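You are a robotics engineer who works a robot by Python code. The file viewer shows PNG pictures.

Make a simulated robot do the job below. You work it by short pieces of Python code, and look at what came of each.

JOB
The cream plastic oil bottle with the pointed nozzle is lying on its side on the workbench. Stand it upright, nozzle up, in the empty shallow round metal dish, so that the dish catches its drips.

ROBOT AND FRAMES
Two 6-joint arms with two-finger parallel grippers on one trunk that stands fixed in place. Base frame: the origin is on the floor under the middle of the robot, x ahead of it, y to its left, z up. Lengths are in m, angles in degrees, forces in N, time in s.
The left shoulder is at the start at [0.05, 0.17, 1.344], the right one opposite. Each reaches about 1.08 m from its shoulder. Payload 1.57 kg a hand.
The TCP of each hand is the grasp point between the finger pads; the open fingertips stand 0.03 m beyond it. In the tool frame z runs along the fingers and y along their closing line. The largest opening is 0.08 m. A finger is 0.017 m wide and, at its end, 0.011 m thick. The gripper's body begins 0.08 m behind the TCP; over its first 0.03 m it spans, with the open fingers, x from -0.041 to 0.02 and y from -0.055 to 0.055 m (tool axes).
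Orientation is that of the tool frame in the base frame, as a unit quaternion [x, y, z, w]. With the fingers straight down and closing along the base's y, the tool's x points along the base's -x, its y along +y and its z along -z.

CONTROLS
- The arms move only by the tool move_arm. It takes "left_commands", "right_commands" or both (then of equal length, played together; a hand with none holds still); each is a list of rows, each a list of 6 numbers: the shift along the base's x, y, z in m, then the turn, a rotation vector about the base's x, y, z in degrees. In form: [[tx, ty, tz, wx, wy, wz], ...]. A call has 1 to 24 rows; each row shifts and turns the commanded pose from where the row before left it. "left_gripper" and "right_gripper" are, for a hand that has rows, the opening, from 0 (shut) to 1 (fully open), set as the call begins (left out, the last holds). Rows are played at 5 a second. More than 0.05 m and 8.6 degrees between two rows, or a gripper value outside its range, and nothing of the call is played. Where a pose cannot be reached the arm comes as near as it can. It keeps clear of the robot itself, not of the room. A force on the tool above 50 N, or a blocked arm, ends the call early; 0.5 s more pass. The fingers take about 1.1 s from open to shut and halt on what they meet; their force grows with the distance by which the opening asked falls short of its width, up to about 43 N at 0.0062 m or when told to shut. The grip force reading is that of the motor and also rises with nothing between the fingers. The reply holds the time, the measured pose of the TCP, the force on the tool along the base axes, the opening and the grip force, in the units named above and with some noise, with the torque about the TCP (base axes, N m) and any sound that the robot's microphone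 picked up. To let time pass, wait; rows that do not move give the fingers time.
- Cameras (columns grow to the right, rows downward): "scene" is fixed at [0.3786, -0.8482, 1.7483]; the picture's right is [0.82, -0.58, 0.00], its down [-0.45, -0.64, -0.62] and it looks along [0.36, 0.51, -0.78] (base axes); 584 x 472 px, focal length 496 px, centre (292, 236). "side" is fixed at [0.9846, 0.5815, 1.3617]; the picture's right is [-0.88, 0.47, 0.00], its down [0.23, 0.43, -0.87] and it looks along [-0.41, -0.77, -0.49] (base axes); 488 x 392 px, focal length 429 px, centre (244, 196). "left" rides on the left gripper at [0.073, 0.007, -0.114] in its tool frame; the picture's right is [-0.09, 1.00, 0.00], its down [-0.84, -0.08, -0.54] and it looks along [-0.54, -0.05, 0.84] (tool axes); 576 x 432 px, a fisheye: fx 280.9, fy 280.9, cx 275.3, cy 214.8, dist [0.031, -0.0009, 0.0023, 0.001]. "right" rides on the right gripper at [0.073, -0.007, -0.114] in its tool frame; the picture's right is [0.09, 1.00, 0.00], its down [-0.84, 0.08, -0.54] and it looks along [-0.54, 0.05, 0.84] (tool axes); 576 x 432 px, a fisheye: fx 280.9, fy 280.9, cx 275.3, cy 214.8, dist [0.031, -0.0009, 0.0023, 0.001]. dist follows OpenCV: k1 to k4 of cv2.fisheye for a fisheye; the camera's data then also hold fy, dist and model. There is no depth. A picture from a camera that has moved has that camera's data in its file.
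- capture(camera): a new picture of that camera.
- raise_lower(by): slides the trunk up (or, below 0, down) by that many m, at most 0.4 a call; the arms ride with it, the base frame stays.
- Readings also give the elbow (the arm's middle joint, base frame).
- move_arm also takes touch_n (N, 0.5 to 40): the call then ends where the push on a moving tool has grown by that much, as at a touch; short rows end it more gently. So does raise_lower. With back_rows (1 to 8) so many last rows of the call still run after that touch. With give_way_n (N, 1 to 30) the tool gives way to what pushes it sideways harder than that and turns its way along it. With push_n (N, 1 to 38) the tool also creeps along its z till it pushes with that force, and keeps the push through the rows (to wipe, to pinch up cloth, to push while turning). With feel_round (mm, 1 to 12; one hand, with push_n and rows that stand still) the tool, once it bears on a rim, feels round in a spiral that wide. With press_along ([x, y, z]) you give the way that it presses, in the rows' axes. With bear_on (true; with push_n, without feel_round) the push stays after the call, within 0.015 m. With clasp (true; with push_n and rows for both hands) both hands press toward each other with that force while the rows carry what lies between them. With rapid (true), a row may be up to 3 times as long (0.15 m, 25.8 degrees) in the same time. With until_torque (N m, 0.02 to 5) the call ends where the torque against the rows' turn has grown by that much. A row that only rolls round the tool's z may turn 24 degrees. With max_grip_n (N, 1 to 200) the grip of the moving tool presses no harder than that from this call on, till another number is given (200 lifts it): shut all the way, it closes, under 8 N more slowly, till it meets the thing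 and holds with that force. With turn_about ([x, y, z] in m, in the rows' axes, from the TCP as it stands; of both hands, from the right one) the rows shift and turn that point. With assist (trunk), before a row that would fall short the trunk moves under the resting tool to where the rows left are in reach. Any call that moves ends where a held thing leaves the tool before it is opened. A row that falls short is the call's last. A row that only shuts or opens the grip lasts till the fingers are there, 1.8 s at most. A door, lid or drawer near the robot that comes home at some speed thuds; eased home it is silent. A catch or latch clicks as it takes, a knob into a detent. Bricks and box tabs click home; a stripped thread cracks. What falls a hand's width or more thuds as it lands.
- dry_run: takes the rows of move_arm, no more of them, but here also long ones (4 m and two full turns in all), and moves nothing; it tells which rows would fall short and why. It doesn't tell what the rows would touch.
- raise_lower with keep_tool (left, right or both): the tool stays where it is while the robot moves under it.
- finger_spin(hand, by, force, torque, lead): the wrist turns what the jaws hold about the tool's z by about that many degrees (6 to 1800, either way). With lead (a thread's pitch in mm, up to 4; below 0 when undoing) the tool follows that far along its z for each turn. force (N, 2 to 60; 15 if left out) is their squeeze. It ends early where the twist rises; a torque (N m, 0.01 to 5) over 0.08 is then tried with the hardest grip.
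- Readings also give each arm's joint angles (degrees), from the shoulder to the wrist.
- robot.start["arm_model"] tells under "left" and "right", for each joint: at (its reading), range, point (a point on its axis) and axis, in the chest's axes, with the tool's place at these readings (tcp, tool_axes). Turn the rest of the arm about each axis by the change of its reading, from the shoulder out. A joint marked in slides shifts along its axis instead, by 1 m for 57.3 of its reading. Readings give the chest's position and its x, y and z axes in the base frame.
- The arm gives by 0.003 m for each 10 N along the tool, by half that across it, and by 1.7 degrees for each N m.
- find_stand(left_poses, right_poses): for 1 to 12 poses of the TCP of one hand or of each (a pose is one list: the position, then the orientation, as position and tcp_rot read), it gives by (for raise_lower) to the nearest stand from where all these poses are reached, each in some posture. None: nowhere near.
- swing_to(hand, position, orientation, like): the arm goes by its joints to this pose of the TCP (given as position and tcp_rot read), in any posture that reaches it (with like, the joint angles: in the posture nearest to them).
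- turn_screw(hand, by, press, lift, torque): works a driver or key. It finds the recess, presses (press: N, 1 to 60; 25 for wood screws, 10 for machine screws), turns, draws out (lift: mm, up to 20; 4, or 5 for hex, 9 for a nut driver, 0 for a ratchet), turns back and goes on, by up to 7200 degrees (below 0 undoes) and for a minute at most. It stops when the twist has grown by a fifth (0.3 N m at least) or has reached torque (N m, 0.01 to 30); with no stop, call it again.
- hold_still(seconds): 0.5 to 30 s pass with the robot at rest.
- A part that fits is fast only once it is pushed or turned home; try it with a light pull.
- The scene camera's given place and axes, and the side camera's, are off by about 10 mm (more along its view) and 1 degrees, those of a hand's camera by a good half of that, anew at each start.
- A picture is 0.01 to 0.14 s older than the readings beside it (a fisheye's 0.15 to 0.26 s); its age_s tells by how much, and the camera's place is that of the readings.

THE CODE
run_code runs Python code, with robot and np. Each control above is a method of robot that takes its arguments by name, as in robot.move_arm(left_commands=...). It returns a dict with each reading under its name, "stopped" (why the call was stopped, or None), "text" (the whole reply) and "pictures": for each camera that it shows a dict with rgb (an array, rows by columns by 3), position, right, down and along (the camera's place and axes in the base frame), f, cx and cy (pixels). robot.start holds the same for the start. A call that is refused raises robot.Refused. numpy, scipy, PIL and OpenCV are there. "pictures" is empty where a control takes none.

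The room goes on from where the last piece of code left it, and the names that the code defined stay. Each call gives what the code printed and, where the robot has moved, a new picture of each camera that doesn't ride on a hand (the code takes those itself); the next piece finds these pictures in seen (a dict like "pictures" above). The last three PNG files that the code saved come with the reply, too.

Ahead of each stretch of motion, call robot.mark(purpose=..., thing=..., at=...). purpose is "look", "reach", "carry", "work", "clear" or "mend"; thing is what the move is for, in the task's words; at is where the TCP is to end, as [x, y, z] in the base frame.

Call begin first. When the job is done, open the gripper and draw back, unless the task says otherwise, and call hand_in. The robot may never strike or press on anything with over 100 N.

Request:
begin()

```text
The code runs in /workdir/runs/start0.
clock: 0.0
left_position: [0.7951, 0.1689, 1.1226]
left_tcp_rot: [0.001, 1.0, 0.001, 0.001]
left_contact_force: [-0.1, -0.1, -0.3]
left_ft_torque: [0.0, 0.03, 0.0]
left_grip_width: 0.0798
left_grasp_force: 0.0
left_joint angles: [0.0, 0.0, 9.3, 10.3, 0.0, -90.0, 0.0]
left_elbow: [0.692, 0.1707, 1.3441]
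right_position: [0.535, -0.5887, 1.1234]
right_tcp_rot: [0.0, 1.0, 0.0, 0.0]
right_contact_force: [0.3, -0.3, -1.0]
right_ft_torque: [-0.01, -0.01, 0.01]
right_grip_width: 0.0801
right_grasp_force: 0.1
right_joint angles: [40.7, 0.0, 6.6, 7.2, 0.0, -90.0, -40.7]
right_elbow: [0.4617, -0.5199, 1.3452]
trunk travel left (down, up): [-0.849, 0.121]
chest position: [0.0019, -0.0011, 1.3435]
chest axes: [[1.0, -0.0002, -0.0006], [0.0002, 1.0, 0.0006], [0.0006, -0.0006, 1.0]]
at 0 s; pictures: scene, side
```

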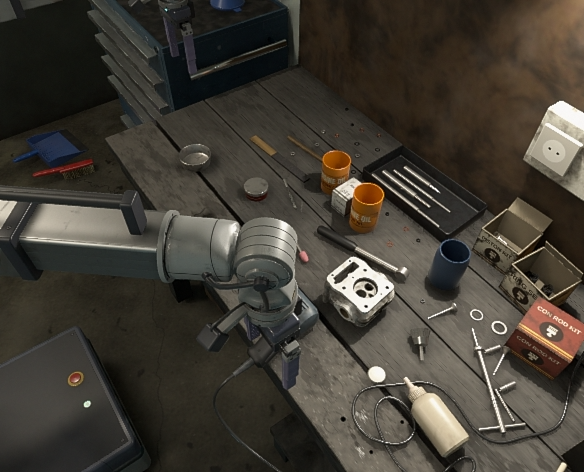

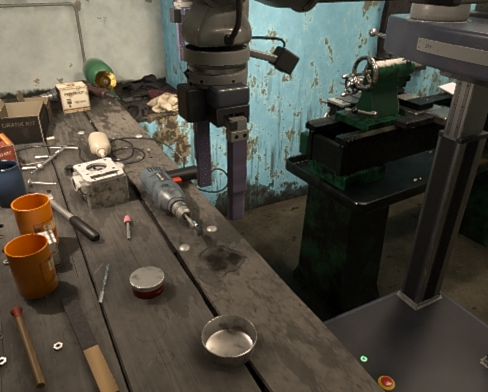

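```python
from PIL import Image
import cv2
print(robot.start.keys())
print(robot.start['arm_model'])
P={}
for c in ['scene','side','left','right']:
    r=robot.capture(camera=c)
    P[c]=r['pictures'][c]
    print(c,{k:v for k,v in P[c].items() if k!='rgb'})
def save(p,name,box=None,s=2):
    im=Image.fromarray(np.asarray(p['rgb']).astype(np.uint8))
    if box: im=im.crop(box)
    im=im.resize((int(im.width*s),int(im.height*s)),Image.BICUBIC)
    im.save(name)
save(P['left'],'left0.png');save(P['right'],'right0.png');save(P['scene'],'scene0.png')
```

```text
dict_keys(['stopped', 'text', 'clock', 'left_position', 'left_tcp_rot', 'left_contact_force', 'left_ft_torque', 'left_grip_width', 'left_grasp_force', 'left_joint angles', 'left_elbow', 'right_position', 'right_tcp_rot', 'right_contact_force', 'right_ft_torque', 'right_grip_width', 'right_grasp_force', 'right_joint angles', 'right_elbow', 'trunk travel left (down, up)', 'chest position', 'chest axes', 'pictures', 'arm_model'])
{'left': {'at': [0.0, 0.0, 9.29, 10.33, 0.0, -90.0, 0.0], 'range': [[-107.0, 107.0], [0.0, 0.0], [0.0, 14.0], [0.0, 14.0], [-164.0, 164.0], [-115.0, 115.0], [-172.0, 172.0]], 'point': [[0.0493, 0.1707, -0.1094], [0.0492, 0.1708, 0.0006], [0.4914, 0.1708, 0.0009], [0.6917, 0.1708, 0.001], [0.6917, 0.1708, 0.001], [0.7917, 0.1708, 0.0011], [0.7918, 0.1707, -0.0639]], 'axis': [[-0.0006, 0.0006, 1.0], [0.0, 0.0, 0.0], [1.0, 0.0, 0.0006], [1.0, 0.0, 0.0006], [-1.0, 0.0, -0.0006], [0.0, -1.0, 0.0005], [-0.0005, 0.0005, 1.0]], 'slides': [False, False, True, True, False, False, False], 'tcp': [0.7919, 0.1707, -0.2189], 'tool_axes': [[-1.0, 0.0, -0.0005], [0.0, 1.0, -0.0005], [0.0005, -0.0005, -1.0]]}, 'right': {'at': [40.71, 0.0, 6.61, 7.18, -0.02, -89.98, -40.7], 'range': [[-107.0, 107.0], [0.0, 0.0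], [0.0, 14.0], [0.0, 14.0], [-164.0, 164.0], [-115.0, 115.0], [-172.0, 172.0]], 'point': [[0.0493, -0.1693, -0.1092], [0.0492, -0.1692, 0.0008], [0.3489, -0.4271, 0.0011], [0.459, -0.5219, 0.0013], [0.459, -0.5219, 0.0013], [0.5348, -0.5871, 0.0013], [0.5349, -0.5872, -0.0637]], 'axis': [[0.0006, -0.0006, -1.0], [0.0, 0.0, 0.0], [0.758, -0.6523, 0.0008], [0.758, -0.6523, 0.0008], [0.758, -0.6523, 0.0008], [-0.6523, -0.758, 0.0003], [0.0007, -0.0011, -1.0]], 'slides': [False, False, True, True, False, False, False], 'tcp': [0.535, -0.5873, -0.2187], 'tool_axes': [[-1.0, 0.0003, -0.0007], [0.0003, 1.0, -0.0011], [0.0007, -0.0011, -1.0]]}}
scene {'position': array([ 0.3786, -0.8482,  1.7483]), 'right': array([ 0.8152, -0.5792,  0.    ]), 'down': array([-0.4527, -0.6372, -0.6238]), 'along': array([ 0.3613,  0.5085, -0.7816]), 'f': 495.6, 'cx': 292.0, 'cy': 236.0, 'age_s': 0.025}
side {'position': array([0.9846, 0.5815, 1.3617]), 'right': array([-0.8802,  0.4747,  0.    ]), 'down': array([ 0.2345,  0.4348, -0.8695]), 'along': array([-0.4127, -0.7653, -0.494 ]), 'f': 428.8, 'cx': 244.0, 'cy': 196.0, 'age_s': 0.036}
left {'position': array([0.7214, 0.1751, 1.2379]), 'right': array([ 9.150e-02,  9.958e-01, -9.000e-04]), 'down': array([ 0.8371, -0.0764,  0.5418]), 'along': array([ 0.5394, -0.0503, -0.8405]), 'f': 280.9, 'cx': 275.3, 'cy': 214.8, 'fy': 280.9, 'dist': array([ 0.031 , -0.0009,  0.0023,  0.001 ]), 'model': 'fisheye', 'age_s': 0.166}
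right {'position': array([ 0.465 , -0.5955,  1.2381]), 'right': array([-9.160e-02,  9.958e-01, -4.000e-04]), 'down': array([0.8369, 0.0772, 0.5419]), 'along': array([ 0.5396,  0.0492, -0.8404]), 'f': 280.9, 'cx': 275.3, 'cy': 214.8, 'fy': 280.9, 'dist': array([ 0.031 , -0.0009,  0.0023,  0.001 ]), 'model': 'fisheye', 'age_s': 0.181}
at 0 s; pictures: left0.png, right0.png, scene0.png
```

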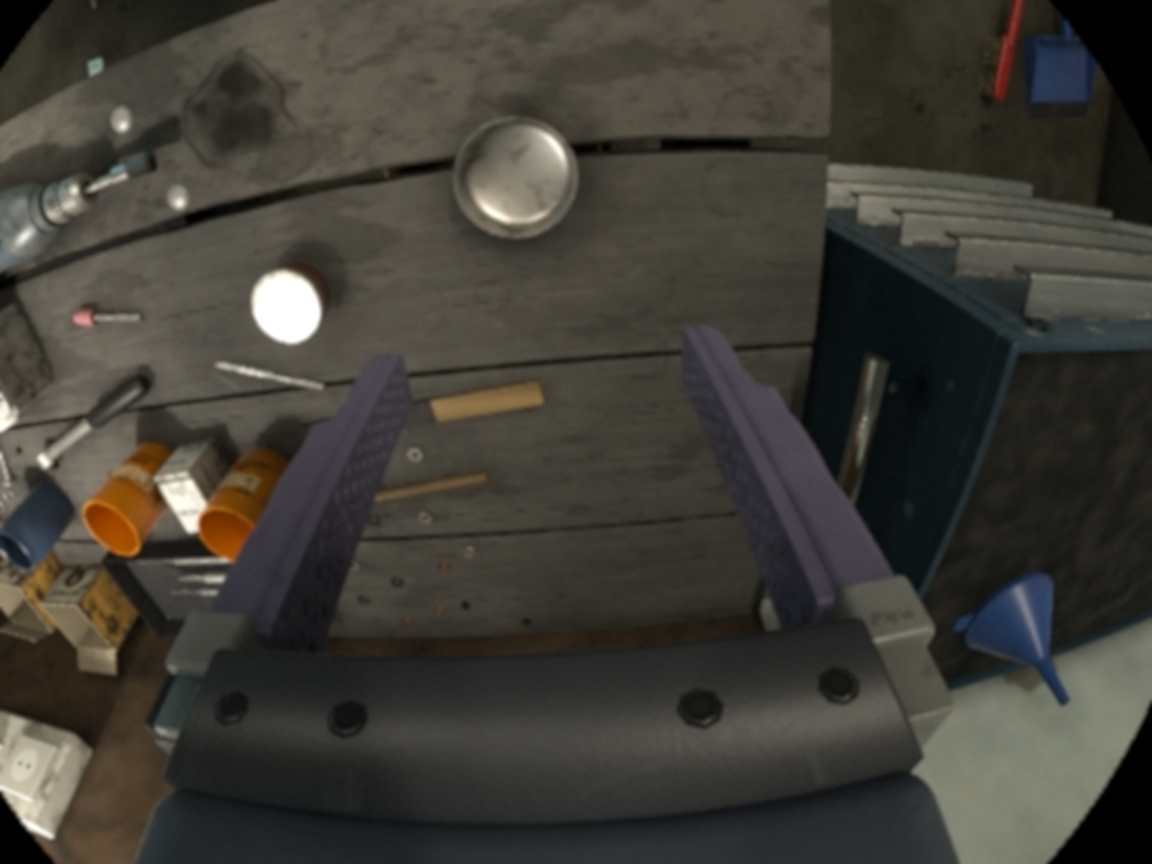

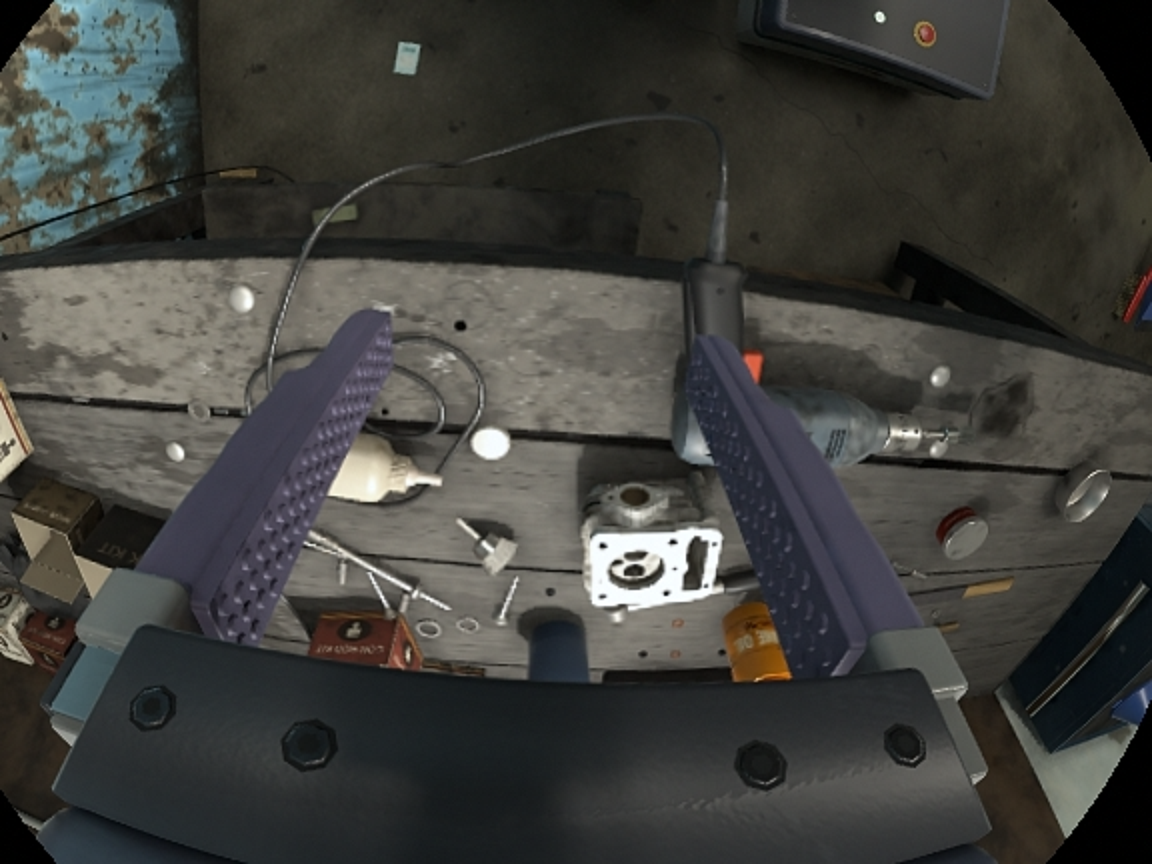

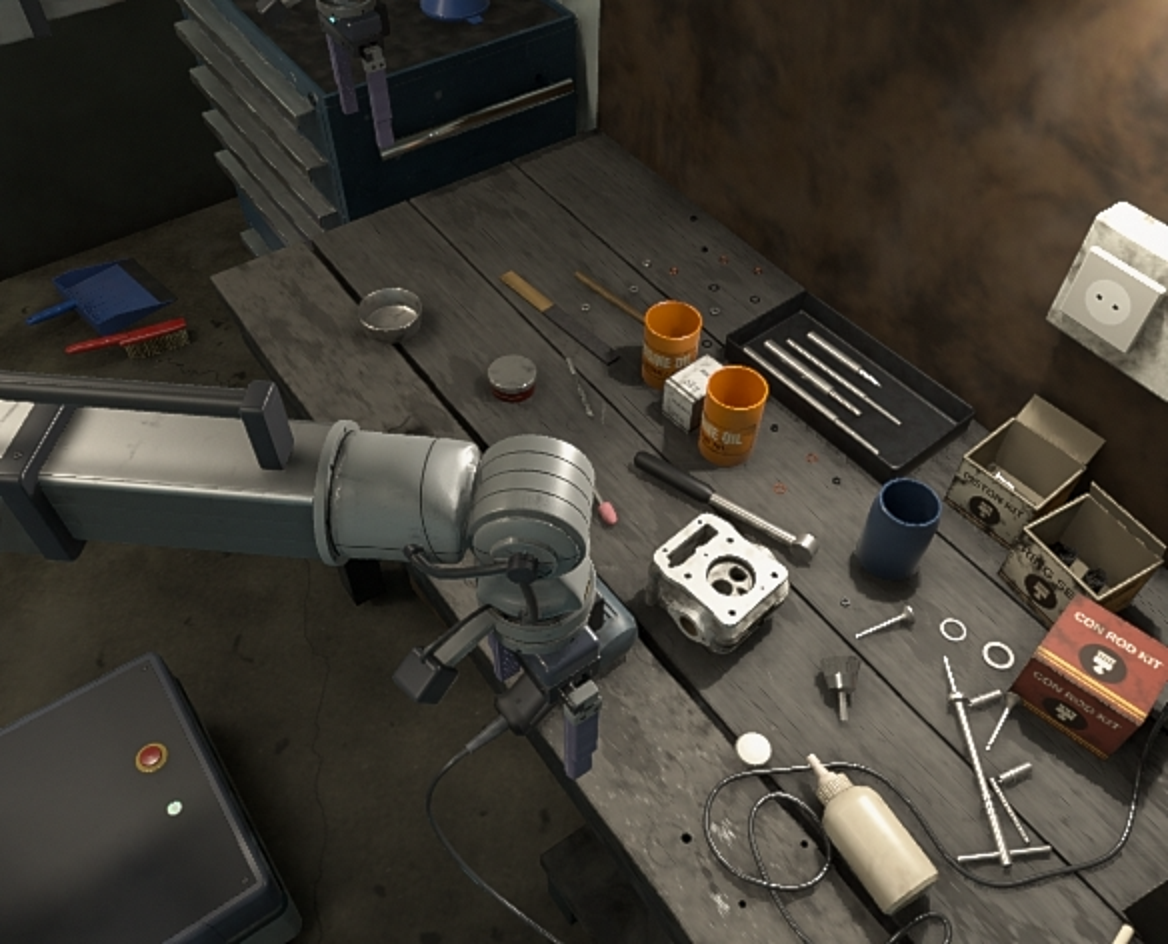

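```python
save(P['scene'],'a.png',(380,360,500,472),8)
save(P['side'],'b.png',(60,110,180,200),8)
save(P['right'],'c.png',(130,170,270,280),7)
```

```text
at 0 s; pictures: a.png, b.png, c.png
```

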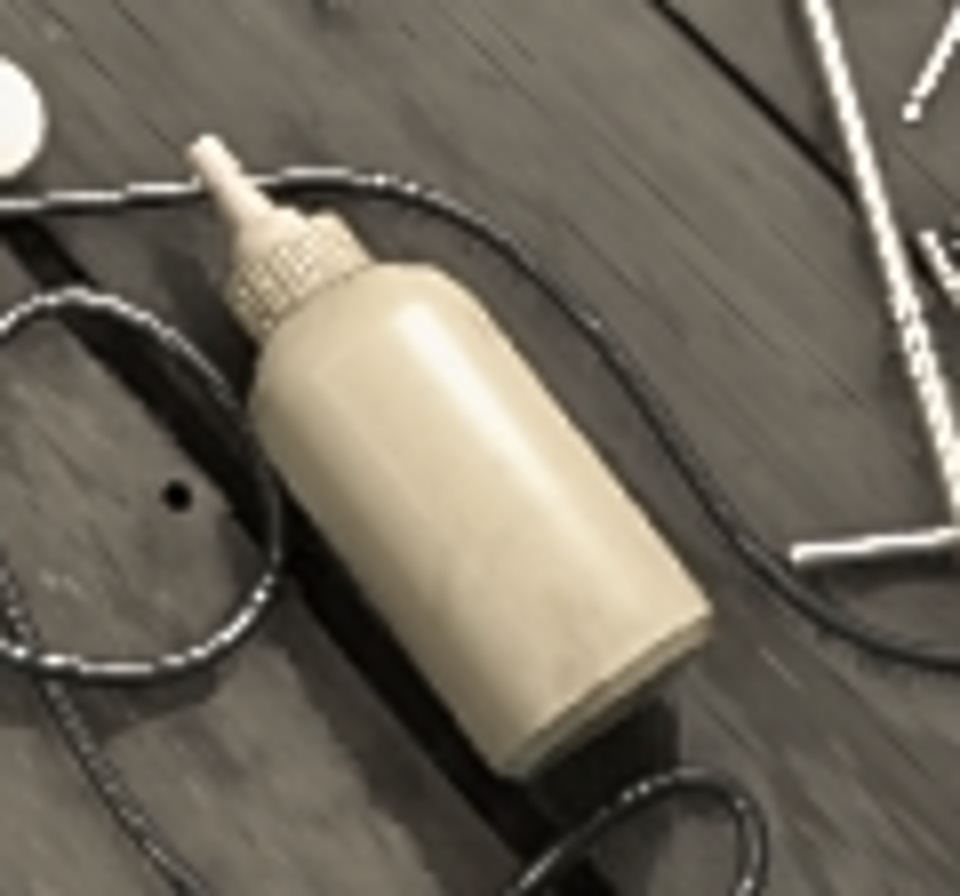

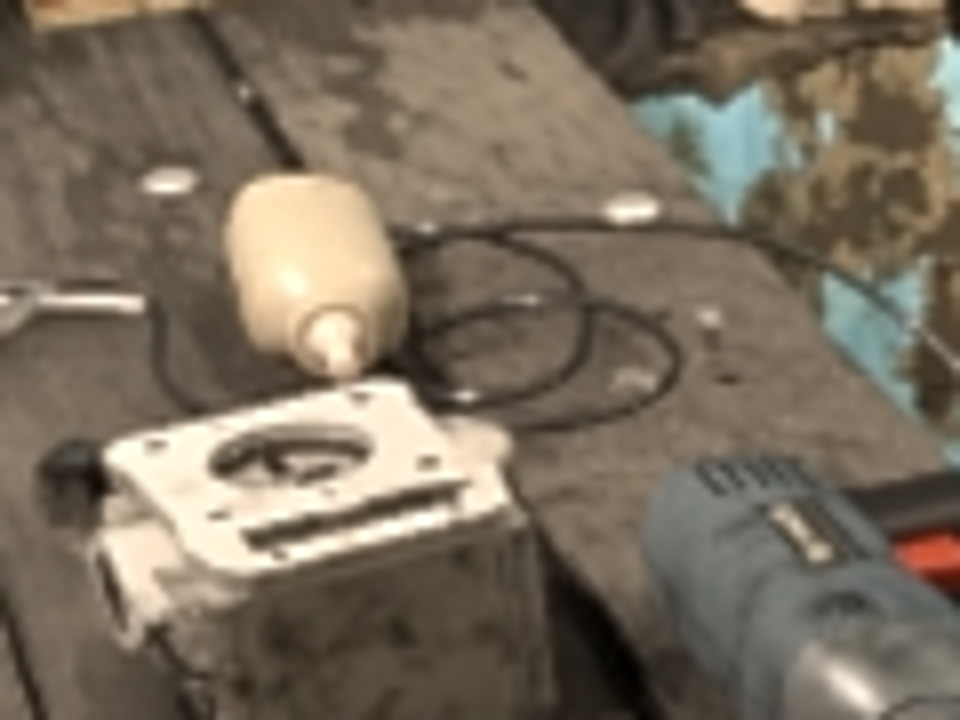

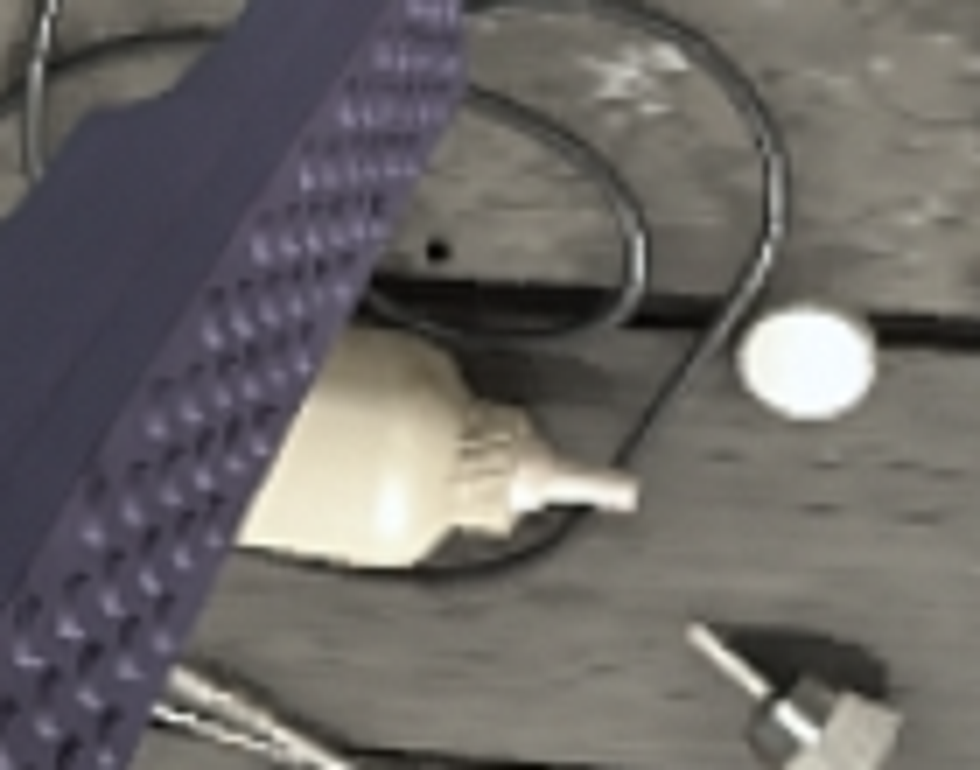

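```python
save(P['scene'],'a.png',(165,130,225,185),14)
save(P['side'],'b.png',(190,300,270,375),11)
save(P['left'],'c.png',(215,45,305,130),10)
```

```text
at 0 s; pictures: a.png, b.png, c.png
```

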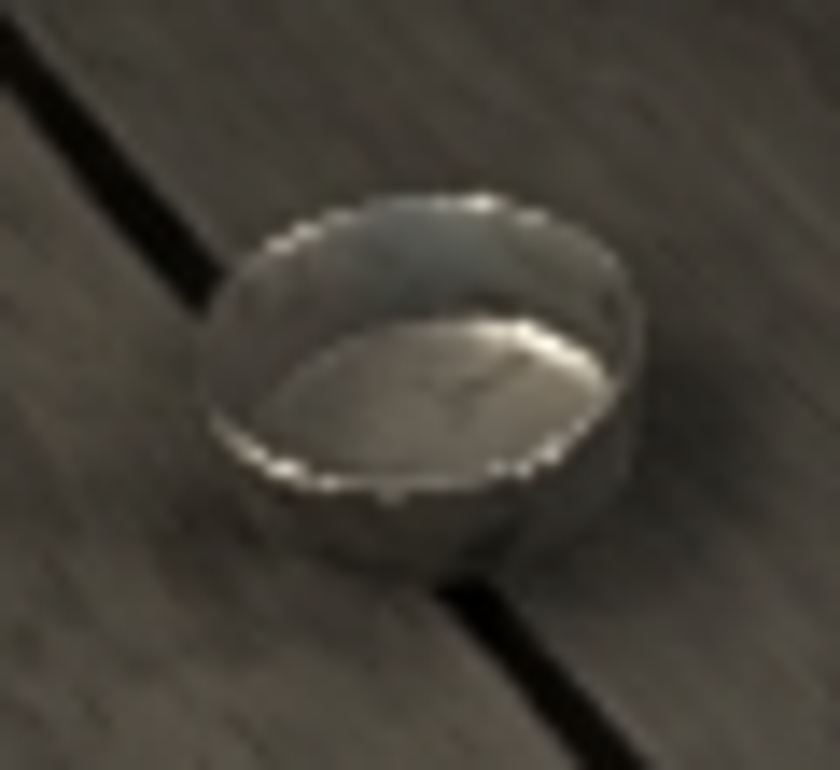

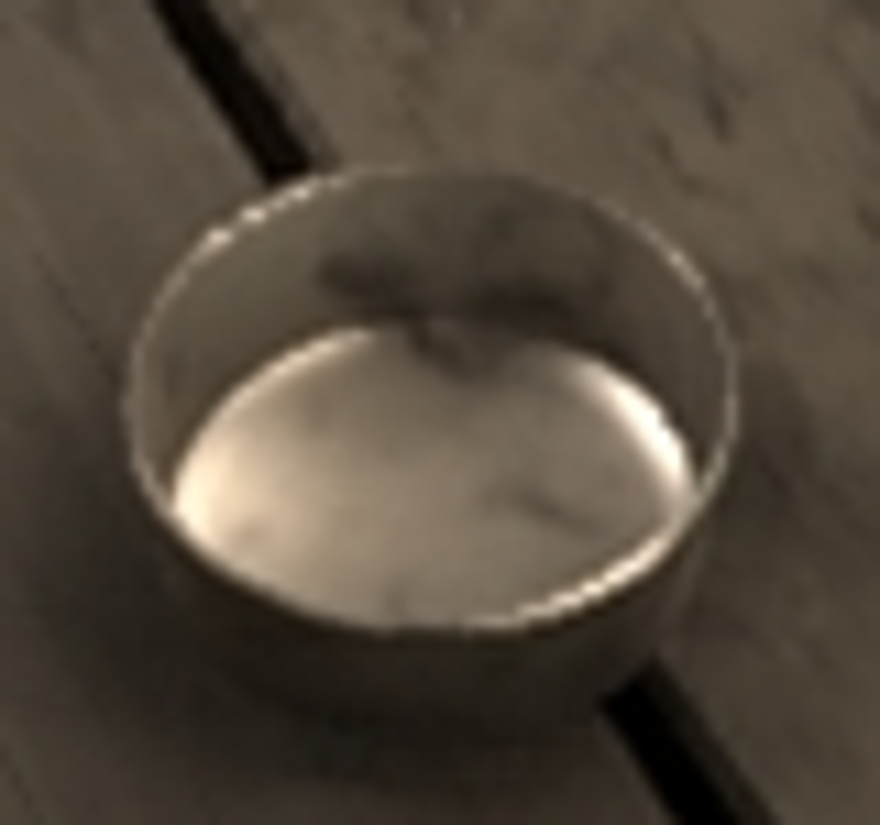

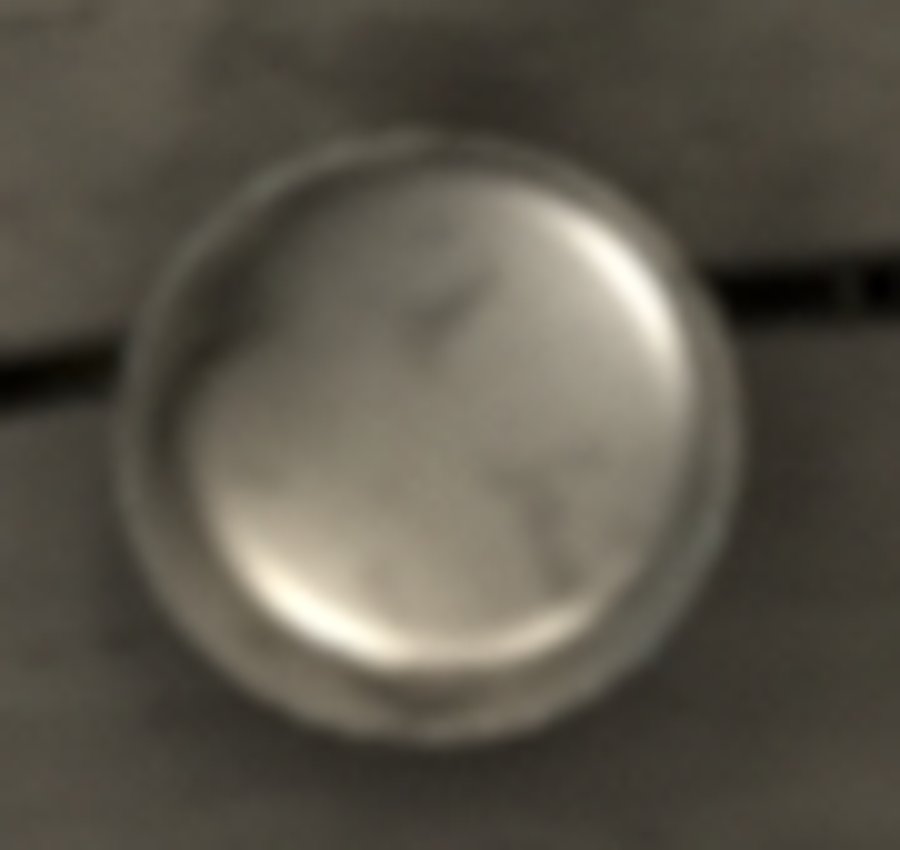

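```python
from scipy.spatial.transform import Rotation as Rot
from scipy.optimize import least_squares
def camR(p):
    M=np.stack([p['right'],p['down'],p['along']],1)
    u,s,vt=np.linalg.svd(M); return u@vt
def ray(p,uv):
    x=(uv[0]-p['cx'])/p['f']; y=(uv[1]-p['cy'])/p['f']
    if p.get('model')=='fisheye':
        td=np.hypot(x,y); th=td; k=p['dist']
        for _ in range(20):
            th=td/(1+k[0]*th**2+k[1]*th**4+k[2]*th**6+k[3]*th**8)
        d=np.array([np.sin(th)*x/td,np.sin(th)*y/td,np.cos(th)])
    else:
        d=np.array([x,y,1.]);d/=np.linalg.norm(d)
    return camR(p)@d
def proj(p,X):
    X=np.asarray(X,float)
    d=(X-p['position'])@camR(p)
    if p.get('model')=='fisheye':
        r=np.hypot(d[...,0],d[...,1]); th=np.arctan2(r,d[...,2]);k=p['dist']
        td=th*(1+k[0]*th**2+k[1]*th**4+k[2]*th**6+k[3]*th**8)
        return np.stack([p['cx']+p['f']*td*d[...,0]/r,p['cy']+p['f']*td*d[...,1]/r],-1)
    return np.stack([p['cx']+p['f']*d[...,0]/d[...,2],p['cy']+p['f']*d[...,1]/d[...,2]],-1)
def tri(obs):
    A=np.zeros((3,3));b=np.zeros(3)
    for p,uv in obs:
        d=ray(p,uv);M=np.eye(3)-np.outer(d,d);A+=M;b+=M@p['position']
    X=np.linalg.solve(A,b)
    return X,[np.round(proj(p,X)-uv,1) for p,uv in obs]
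def onz(p,uv,z):
    d=ray(p,uv);return p['position']+d*(z-p['position'][2])/d[2]
np.set_printoptions(precision=4,suppress=True)
L={
'dish':{'scene':(165+420/14,130+343/14),'side':(190+432/11,300+398/11),'left':(215+43.0,45+43.8),'right':(1086/2,494/2)},
'tip':{'scene':(380+203/8,360+143/8),'side':(60+345/8,110+370/8),'right':(130+636/7,170+494/7)},
'tin':{'scene':(512/2,373/2),'side':(147,278),'left':(287/2,306/2),'right':(967/2,538/2)},
'pink':{'scene':(608/2,513/2),'side':(127,219),'left':(84/2,317/2)},
'disc':{'scene':(753/2,748/2),'right':(130+807/7,170+362/7)},
'hole':{'scene':(380+177/8,360+495/8),'right':(130+437/7,170+251/7)},
'hole2':{'scene':(686/2,838/2),'right':(460/2,325/2),'side':(60+728/8,110+378/8)},
'bolt1':{'side':(211.5,229),'left':(121/2,119/2),'right':(939/2,376/2)},
'bolt2':{'side':(184,247.5),'left':(177/2,197/2),'right':(938/2,449/2)},
'bolt3':{'side':(60+632/8,110+208/8),'right':(242/2,298/2)},
'bolt4':{'side':(60+169/8,110+181/8),'right':(175/2,451/2)},
'washer':{'scene':(585/2,308/2),'side':(58,346),'left':(415/2,454/2)},
}
for k,o in L.items():
    print(k,*tri([(P[c],np.array(uv)) for c,uv in o.items()]))
save(P['side'],'b.png',None,2.5)
```

```text
dish [0.7652 0.1457 0.8283] [array([ 2.4, -3.7]), array([ 6.1, -1.2]), array([-0.4, -3.9]), array([-3.5, -0.1])]
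tip [ 0.7907 -0.665   0.8256] [array([ 4.9, -1.8]), array([ 1.9, -0.3]), array([ 1.6, -2.4])]
tin [ 0.8388 -0.0522  0.8283] [array([ 3. , -4.9]), array([ 5.5, -0.3]), array([-0.3, -3.4]), array([-3.4, -0.6])]
pink [ 0.8141 -0.3045  0.8087] [array([ 5. , -2.5]), array([3.5, 0.4]), array([-0.1, -2.6])]
disc [ 0.738  -0.6244  0.8377] [array([ 0.2, -1.7]), array([-1.1, -1.5])]
hole [ 0.7195 -0.7187  0.828 ] [array([ 0.6, -1.9]), array([-0.8, -1.8])]
hole2 [ 0.648  -0.6521  0.7966] [array([ 4.9, -0.3]), array([ 2.2, -1.1]), array([ 1.9, -0.3])]
bolt1 [ 0.651  -0.1864  0.8014] [array([ 2.2, -0.9]), array([ 1.1, -1. ]), array([-2.2,  2.5])]
bolt2 [ 0.7353 -0.144   0.8046] [array([ 2.6, -0.8]), array([ 1.1, -0.4]), array([-1.9,  2.1])]
bolt3 [ 0.634  -0.8596  0.7932] [array([-0.3, -0.2]), array([ 0.3, -0.6])]
bolt4 [ 0.8112 -0.9811  0.7983] [array([-0.5, -0.5]), array([ 0.5, -0.9])]
washer [1.0104 0.0143 0.8001] [array([ 5. , -3.9]), array([7.4, 1.6]), array([-1.3, -3.4])]
at 0 s; pictures: b.png
```

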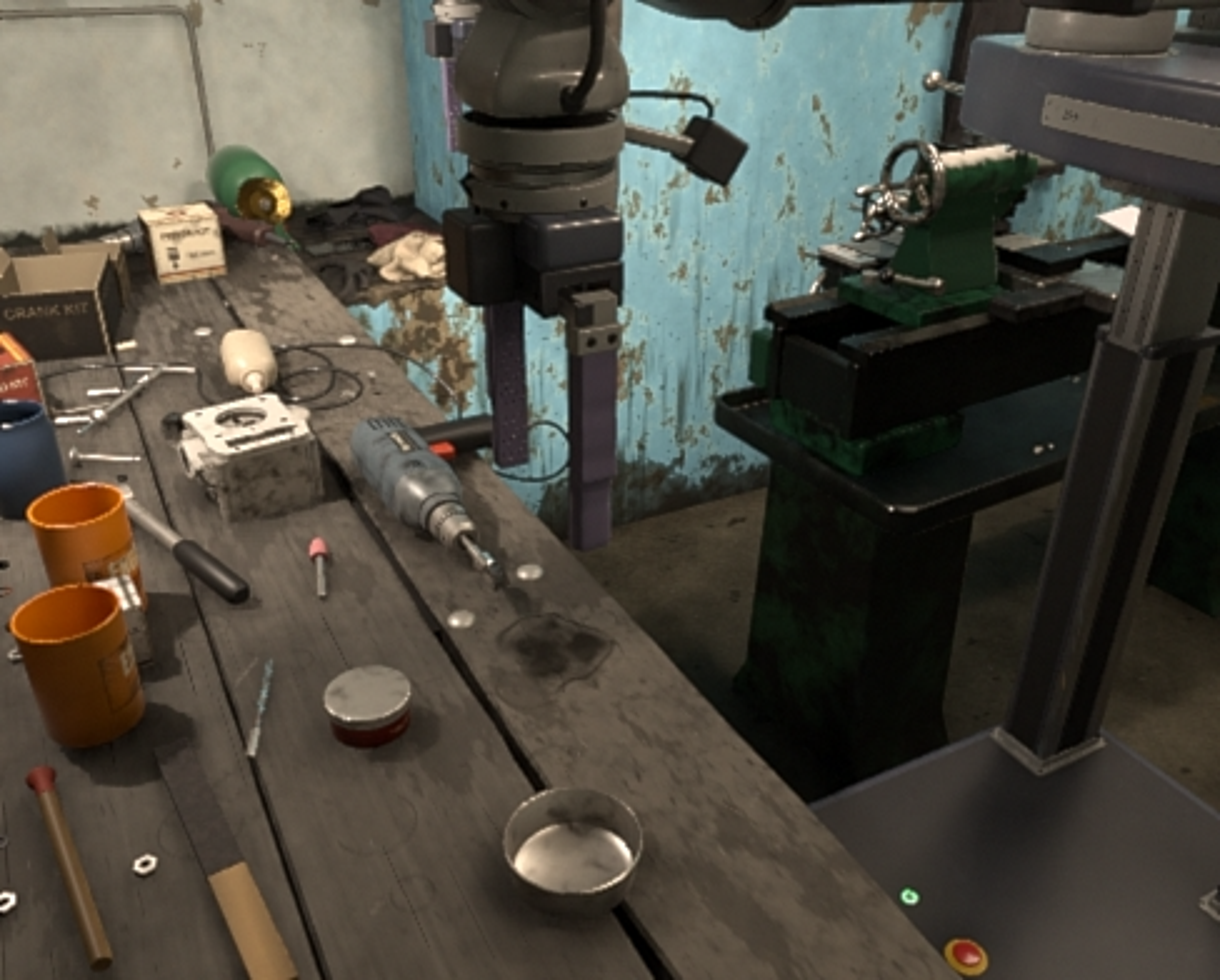

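```python
def adj(p,v):
    q=dict(p);R=Rot.from_rotvec(v[3:]).as_matrix()@camR(p)
    q['position']=p['position']+v[:3];q['right'],q['down'],q['along']=R.T
    return q
cams=['scene','side','left','right']
names=list(L)
X0=np.array([tri([(P[c],np.array(uv)) for c,uv in L[k].items()])[0] for k in names])
flat={'hole':0,'hole2':0,'bolt1':.002,'bolt2':.002,'bolt3':.002,'bolt4':.002,'washer':.003}
def res(v):
    out=[];Q={}
    for i,c in enumerate(cams):
        w=v[6*i:6*i+6];Q[c]=adj(P[c],w);s=1 if i<2 else .55
        out+=list(w[:3]/(.008*s))+list(w[3:]/np.radians(.7*s))
    X=v[25:].reshape(-1,3)
    for k,x in zip(names,X):
        for c,uv in L[k].items(): out+=list((proj(Q[c],x)-uv)/.5)
        if k in flat: out.append((x[2]-v[24]-flat[k])/.0015)
    return np.array(out)
s=least_squares(res,np.r_[np.zeros(24),.8,X0.ravel()],loss='soft_l1')
print(s.cost,s.x[24]);Q={}
for i,c in enumerate(cams):
    w=s.x[6*i:6*i+6];print(c,w[:3],np.degrees(w[3:]));Q[c]=adj(P[c],w)
for k,x in zip(names,s.x[25:].reshape(-1,3)): print(k,x,[np.round(proj(Q[c],x)-uv,1) for c,uv in L[k].items()])
for kw in [dict(right_commands=[[0,0,-.02,0,0,0]]),dict(right_commands=[[0,0,-.2,0,0,0]]),dict(right_commands=[[0,0,-.2,0,0,0]],left_commands=[[-.3,.1,-.2,0,0,0]]),dict(right_commands=[[0.2,-.1,0,0,0,90],[0,0,0,-40,0,0]])]:
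    try: print(robot.dry_run(**kw)['text'])
    except Exception as e: print(e)
```

```text
9.003292906543697 0.8065746716058944
scene [-0.0051 -0.0078  0.0137] [ 0.1654 -0.7647 -0.1509]
side [-0.0032 -0.0006 -0.0051] [-0.2993  1.1056  0.3847]
left [-0.0015 -0.0007  0.002 ] [-0.233   0.1828 -0.029 ]
right [ 0.0063  0.0031 -0.0033] [-0.0212  0.0495 -0.3438]
dish [0.7674 0.1439 0.8363] [array([-0.1,  0.4]), array([-0.1, -0.1]), array([ 0.1, -0. ]), array([0. , 0.2])]
tip [ 0.7934 -0.6655  0.833 ] [array([-0.3, -0. ]), array([-0.5, -0.1]), array([-0.1, -0.1])]
tin [ 0.8406 -0.0537  0.8347] [array([-0.2, -0.5]), array([0.1, 0. ]), array([-0.1, -0. ]), array([-0.6, -0. ])]
pink [ 0.815  -0.303   0.8182] [array([ 0.2, -0.1]), array([0.2, 0. ]), array([ 0., -0.])]
disc [ 0.7602 -0.6225  0.8147] [array([-0.,  0.]), array([0., 0.])]
hole [ 0.7392 -0.7212  0.8068] [array([0.1, 0. ]), array([ 0.1, -0.1])]
hole2 [ 0.6502 -0.6519  0.8071] [array([0. , 0.2]), array([0.1, 0.1]), array([0. , 0.1])]
bolt1 [ 0.6491 -0.1901  0.8075] [array([-0.1,  0. ]), array([-0.1, -0. ]), array([0.2, 0. ])]
bolt2 [ 0.7326 -0.1485  0.8088] [array([-0., -0.]), array([0. , 0.2]), array([ 0.1, -0.2])]
bolt3 [ 0.6326 -0.8475  0.8084] [array([ 0.1, -0. ]), array([-0. ,  0.1])]
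bolt4 [ 0.8074 -0.9709  0.8081] [array([ 0.1, -0.1]), array([-0. ,  0.1])]
washer [1.0097 0.0154 0.8101] [array([ 0.3, -0.1]), array([0.1, 0.1]), array([-0.1, -0.1])]
right hand would fall short: row 1 (row 1: the arm can't take that pose from this posture; short by 0.02 m and 0.0 degrees; no clear posture reaches the last pose from here; with assist the robot looks for a place from which the rows are in reach)
right hand would fall short: row 1 (row 1: the arm can't take that pose from this posture; short by 0.199 m and 0.0 degrees; the last pose is in reach with the trunk moved by -0.2 m; with assist the robot looks for a place from which the rows are in reach)
left hand would fall short: row 1 (row 1: the arm can't take that pose from this posture; short by 0.373 m and 0.0 degrees; the last pose is in reach with the trunk moved by -0.2 m; with assist the robot looks for a place from which the rows are in reach)
right hand would fall short: row 1 (row 1: the arm can't take that pose from this posture; short by 0.2 m and 0.0 degrees; the last pose is in reach with the trunk moved by -0.2 m; with assist the robot looks for a place from which the rows are in reach)
right hand would fall short: row 2 (row 2: the arm is stretched; short by 0.002 m and 32.0 degrees; the last pose is in reach with the trunk moved by -0.05 m; with assist the robot looks for a place from which the rows are in reach)
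at 0 s; pictures: scene, side
```

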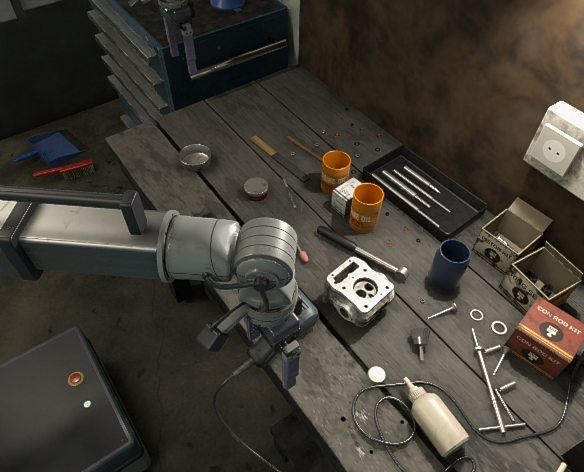

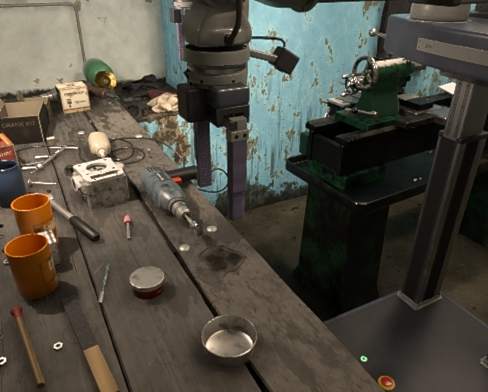

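```python
ZB=s.x[24]
def sc(u,v): return np.array([380+u/8,360+v/8])
for zc in [ZB+.028,ZB+.031]:
    pts={k:onz(Q['scene'],sc(*uv),zc) for k,uv in dict(tip=(203,143),capL=(226,300),capR=(332,212),capL2=(258,345),capR2=(372,262),shL=(252,425),shR=(462,285),bL=(502,772),bR=(712,608)).items()}
    for k,v in pts.items(): print(k,v)
    print(np.linalg.norm(pts['shL']-pts['shR']),np.linalg.norm(pts['bL']-pts['bR']),(pts['bL']+pts['bR'])/2,(pts['shL']+pts['shR'])/2)
for uv in [(11.2,43.5),(74.6,43.5),(43,12.8),(43,74.8)]:
    print(onz(Q['left'],np.array(uv)+(215,45),.8363))
for uv in [(19.5,43.5),(69,40),(44,17.5),(44,67)]:
    print(onz(Q['left'],np.array(uv)+(215,45),.809))
for kw in [dict(right_commands=[[0,0,-.02,0,0,0]],left_commands=[[0,0,-.02,0,0,0]]),dict(left_commands=[[-.36,.12,0,0,0,0]]),dict(left_commands=[[-.3,.12,0,0,0,0]])]:
    try: print(robot.dry_run(**kw)['text'])
    except Exception as e: print(e)
# bench edge, cabinet
print('edge',onz(Q['scene'],(212/2,278/2),ZB),onz(Q['scene'],(680/2,940/2),ZB),onz(Q['scene'],(598/2,130/2),ZB))
print('cab corner',tri([(Q['scene'],np.array([322/2,97/2])),(Q['left'],np.array([1015/2,340/2]))]))
print('cup',tri([(Q['scene'],np.array([737/2,385/2])),(Q['side'],np.array([76/2.5,507/2.5]))]))
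print('cup',tri([(Q['scene'],np.array([672/2,320/2])),(Q['side'],np.array([66/2.5,615/2.5]))]))
print('head',tri([(Q['scene'],np.array([731/2,575/2])),(Q['side'],np.array([60+292/8,110+457/8])),(Q['right'],np.array([636/2,570/2]))]))
print('cable',[onz(Q['scene'],sc(*uv),ZB+.003) for uv in [(590,325),(660,430),(730,540),(790,595),(275,520),(240,410),(690,775),(795,555)]])
```

```text
tip [ 0.793  -0.6662  0.8346]
capL [ 0.7701 -0.698   0.8346]
capR [ 0.8064 -0.6971  0.8346]
capL2 [ 0.7687 -0.7103  0.8346]
capR2 [ 0.8053 -0.7116  0.8346]
shL [ 0.7541 -0.7233  0.8346]
shR [ 0.8189 -0.7282  0.8346]
bL [ 0.7452 -0.8113  0.8346]
bR [ 0.8104 -0.8143  0.8346]
0.0649886863574041 0.06528465844659086 [ 0.7778 -0.8128  0.8346] [ 0.7865 -0.7257  0.8346]
tip [ 0.7917 -0.6668  0.8376]
capL [ 0.7688 -0.6985  0.8376]
capR [ 0.805  -0.6976  0.8376]
capL2 [ 0.7674 -0.7108  0.8376]
capR2 [ 0.804  -0.7121  0.8376]
shL [ 0.7529 -0.7237  0.8376]
shR [ 0.8175 -0.7286  0.8376]
bL [ 0.7439 -0.8115  0.8376]
bR [ 0.809  -0.8144  0.8376]
0.06477847405414558 0.06507348879247571 [ 0.7765 -0.8129  0.8376] [ 0.7852 -0.7261  0.8376]
[0.7614 0.0992 0.8363]
[0.771  0.1876 0.8363]
[0.7238 0.1484 0.8363]
[0.8125 0.1386 0.8363]
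[0.7659 0.1067 0.809 ]
[0.7685 0.1806 0.809 ]
[0.7312 0.1474 0.809 ]
[0.8066 0.1391 0.809 ]
left hand would fall short: row 1 (row 1: the arm can't take that pose from this posture; short by 0.02 m and 0.0 degrees; no clear posture reaches the last pose from here; with assist the robot looks for a place from which the rows are in reach)
right hand would fall short: row 1 (row 1: the arm can't take that pose from this posture; short by 0.02 m and 0.0 degrees; no clear posture reaches the last pose from here; with assist the robot looks for a place from which the rows are in reach)
left hand would fall short: row 1 (row 1: joint 2, 3 at its end (1 is at the shoulder); short by 0.008 m and 0.0 degrees; no clear posture reaches the last pose from here; with assist the robot looks for a place from which the rows are in reach)
every row is in reach
edge [0.5996 0.3868 0.8066] [ 0.5885 -0.7188  0.8066] [1.2968 0.3793 0.8066]
cab corner (array([0.8425, 0.4427, 0.9875]), [array([-0.2,  0.1]), array([-0.1,  0.5])])
cup (array([ 1.0058, -0.2954,  0.9153]), [array([-0.5,  0.3]), array([-0.7, -0.2])])
cup (array([ 1.0244, -0.1524,  0.9038]), [array([ 0., -0.]), array([0.1, 0. ])])
head (array([ 0.841 , -0.4821,  0.8838]), [array([-0.1,  0.2]), array([-0.3, -0.2]), array([ 0.3, -0.2])])
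cable [array([ 0.8492, -0.7499,  0.8096]), array([ 0.8437, -0.7775,  0.8096]), array([ 0.8376, -0.805 ,  0.8096]), array([ 0.8394, -0.8217,  0.8096]), array([ 0.7529, -0.7392,  0.8096]), array([ 0.7646, -0.7154,  0.8096]), array([ 0.7897, -0.8355,  0.8096]), array([ 0.8475, -0.8162,  0.8096])]
at 0 s; pictures: scene, side
```

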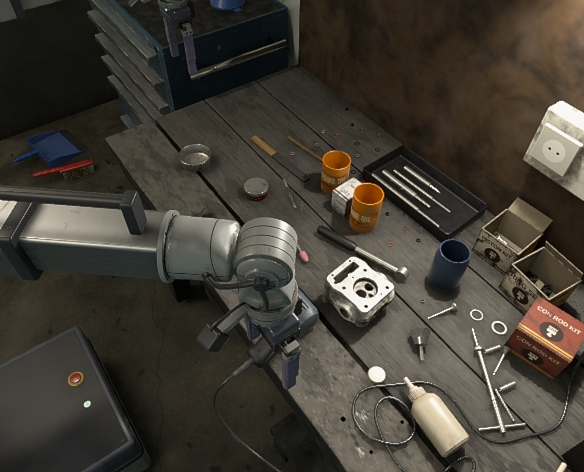

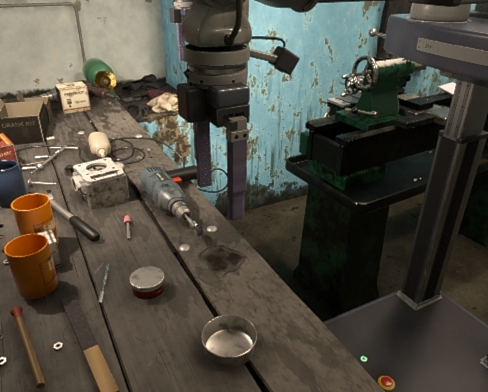

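```python
TL=0.22
R0=np.array([[-1,0,0],[0,1,0],[0,0,-1.]])
def Rof(head,pitch):
    # head: heading (deg); pitch: lean of the fingers from straight down toward that heading
    return Rot.from_euler('z',head,degrees=True).as_matrix()@Rot.from_euler('y',-pitch,degrees=True).as_matrix()@R0
def ease(n):
    t=np.linspace(0,1,n+1);return t*t*(3-2*t)
def rows_of(Ws,Rs):
    T=[w+TL*R[:,2] for w,R in zip(Ws,Rs)]
    return [list(map(float,np.r_[T[i+1]-T[i],Rot.from_matrix(Rs[i+1]@Rs[i].T).as_rotvec(degrees=True)])) for i in range(len(T)-1)]
def show(r):
    print('stopped',r['stopped'])
    for k in ['clock','right_position','right_tcp_rot','right_contact_force','right_ft_torque','right_grip_width','right_grasp_force','right_joint angles','left_position','chest position']: print(k,r.get(k))
base=np.array([0.7778,-0.8128,0.834]);tip=np.array([0.793,-0.6662,0.834])
u=(tip-base)/np.linalg.norm(tip-base);head=np.degrees(np.arctan2(u[1],u[0]))
Rg=Rof(head,-45);G=base+u*.0685+[0,0,.0095]
Wg=G-TL*Rg[:,2];print(head,Rg,G,Wg)
W0=np.array([0.535,-0.5887,1.1234+TL]);W1=np.r_[Wg[:2],W0[2]]
e=ease(20)
rr=rows_of([W0+(W1-W0)*t for t in e],[Rof(head*t,-45*t) for t in e])
ll=[[-.335*d,.13*d,0,0,0,0] for d in np.diff(e)]
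print(max(np.linalg.norm(r[:3]) for r in rr),max(np.linalg.norm(r[3:]) for r in rr))
print(robot.dry_run(right_commands=rr,left_commands=ll)['text'])
Rp=Rof(23.8,45)
print(robot.find_stand(right_poses=[list(G)+list(Rot.from_matrix(Rg).as_quat())])['text'])
print(robot.find_stand(right_poses=[[.759,.14,.878]+list(Rot.from_matrix(Rp).as_quat())])['text'])
```

```text
84.08052498386071 [[-0.0729 -0.9947 -0.0729]
 [-0.7033  0.1031 -0.7033]
 [ 0.7071  0.     -0.7071]] [ 0.7849 -0.7447  0.8435] [ 0.8009 -0.5899  0.9991]
0.028200175052707954 7.127757869066981
every row is in reach
by: None
by: None
at 0 s; pictures: scene, side
```

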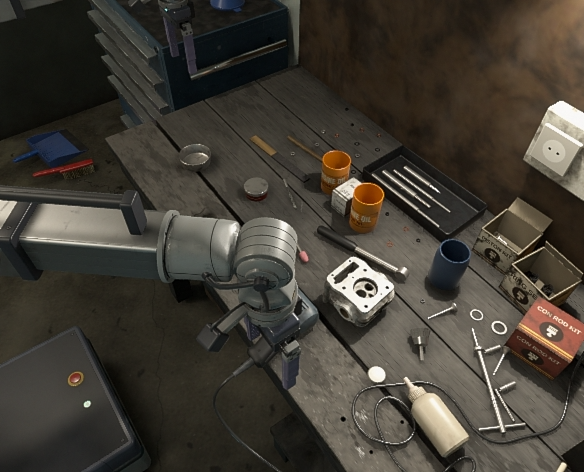

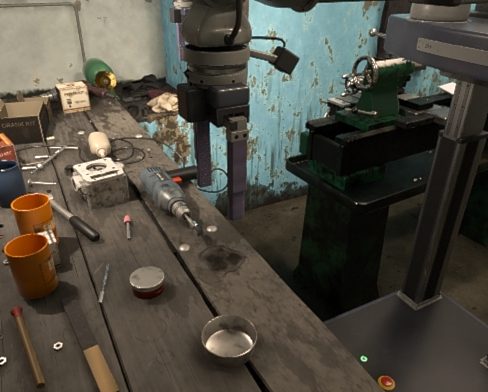

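```python
Pp=np.array([.759,.14,.878]);Wp=Pp-TL*Rp[:,2];W2=np.r_[Wp[:2],W0[2]]
t1=np.linspace(0,1,11);t2=np.linspace(0,1,15)[1:]
Ws=[W0+(W1-W0)*t for t in t1]+[W1+(W2-W1)*t for t in t2]
Rs=[Rof(head*t,-45*t) for t in t1]+[Rof(head+(23.8-head)*t,-45+90*t) for t in t2]
print(robot.dry_run(right_commands=rows_of(Ws,Rs),left_commands=[[-.0335,.013,0,0,0,0]]*10+[[0]*6]*14)['text'])
print(robot.find_stand(right_poses=[list(W1+TL*Rg[:,2]-[0,0,.35])+list(Rot.from_matrix(Rg).as_quat())])['text'])
print(robot.find_stand(right_poses=[list(W2+TL*Rp[:,2]-[0,0,.3])+list(Rot.from_matrix(Rp).as_quat())])['text'])
```

```text
every row is in reach
by: None
by: -0.3
at 0 s; pictures: scene, side
```

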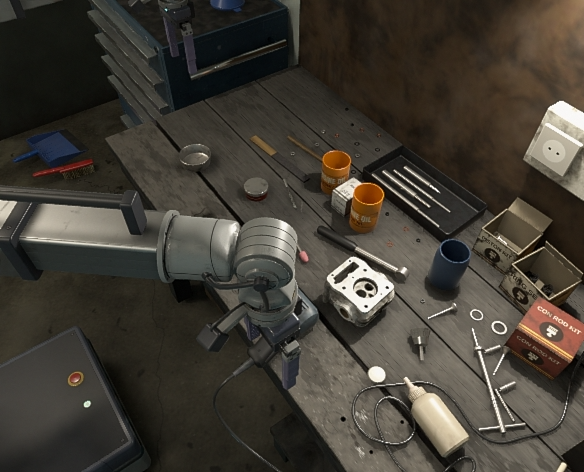

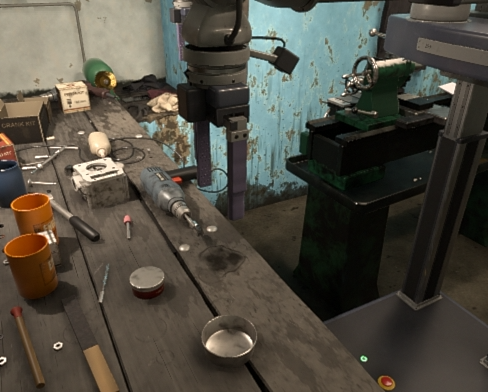

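```python
robot.mark(purpose='reach',thing='cream plastic oil bottle',at=[float(x) for x in G])
r=robot.move_arm(right_commands=rr,left_commands=ll,right_gripper=1.0);show(r)
print(W1+TL*Rg[:,2],Rot.from_matrix(Rg).as_quat())
H1=robot.capture(camera='right')['pictures']['right'];HL1=robot.capture(camera='left')['pictures']['left']
save(H1,'a.png');save(HL1,'b.png')
```

```text
stopped None
clock 5.2
right_position [0.785, -0.7431, 1.1874]
right_tcp_rot [-0.619, 0.686, -0.257, -0.283]
right_contact_force [0.1, -0.1, -0.6]
right_ft_torque [0.04, 0.0, 0.02]
right_grip_width 0.0801
right_grasp_force 0.1
right_joint angles [29.1, 0.0, 12.9, 13.4, -42.5, -73.7, -106.8]
left_position [0.4578, 0.3005, 1.1235]
chest position [0.0017, -0.0009, 1.3436]
[ 0.7849 -0.7447  1.1878] [-0.6187  0.6861 -0.2563 -0.2842]
at 5 s; pictures: scene, side, a.png, b.png
```

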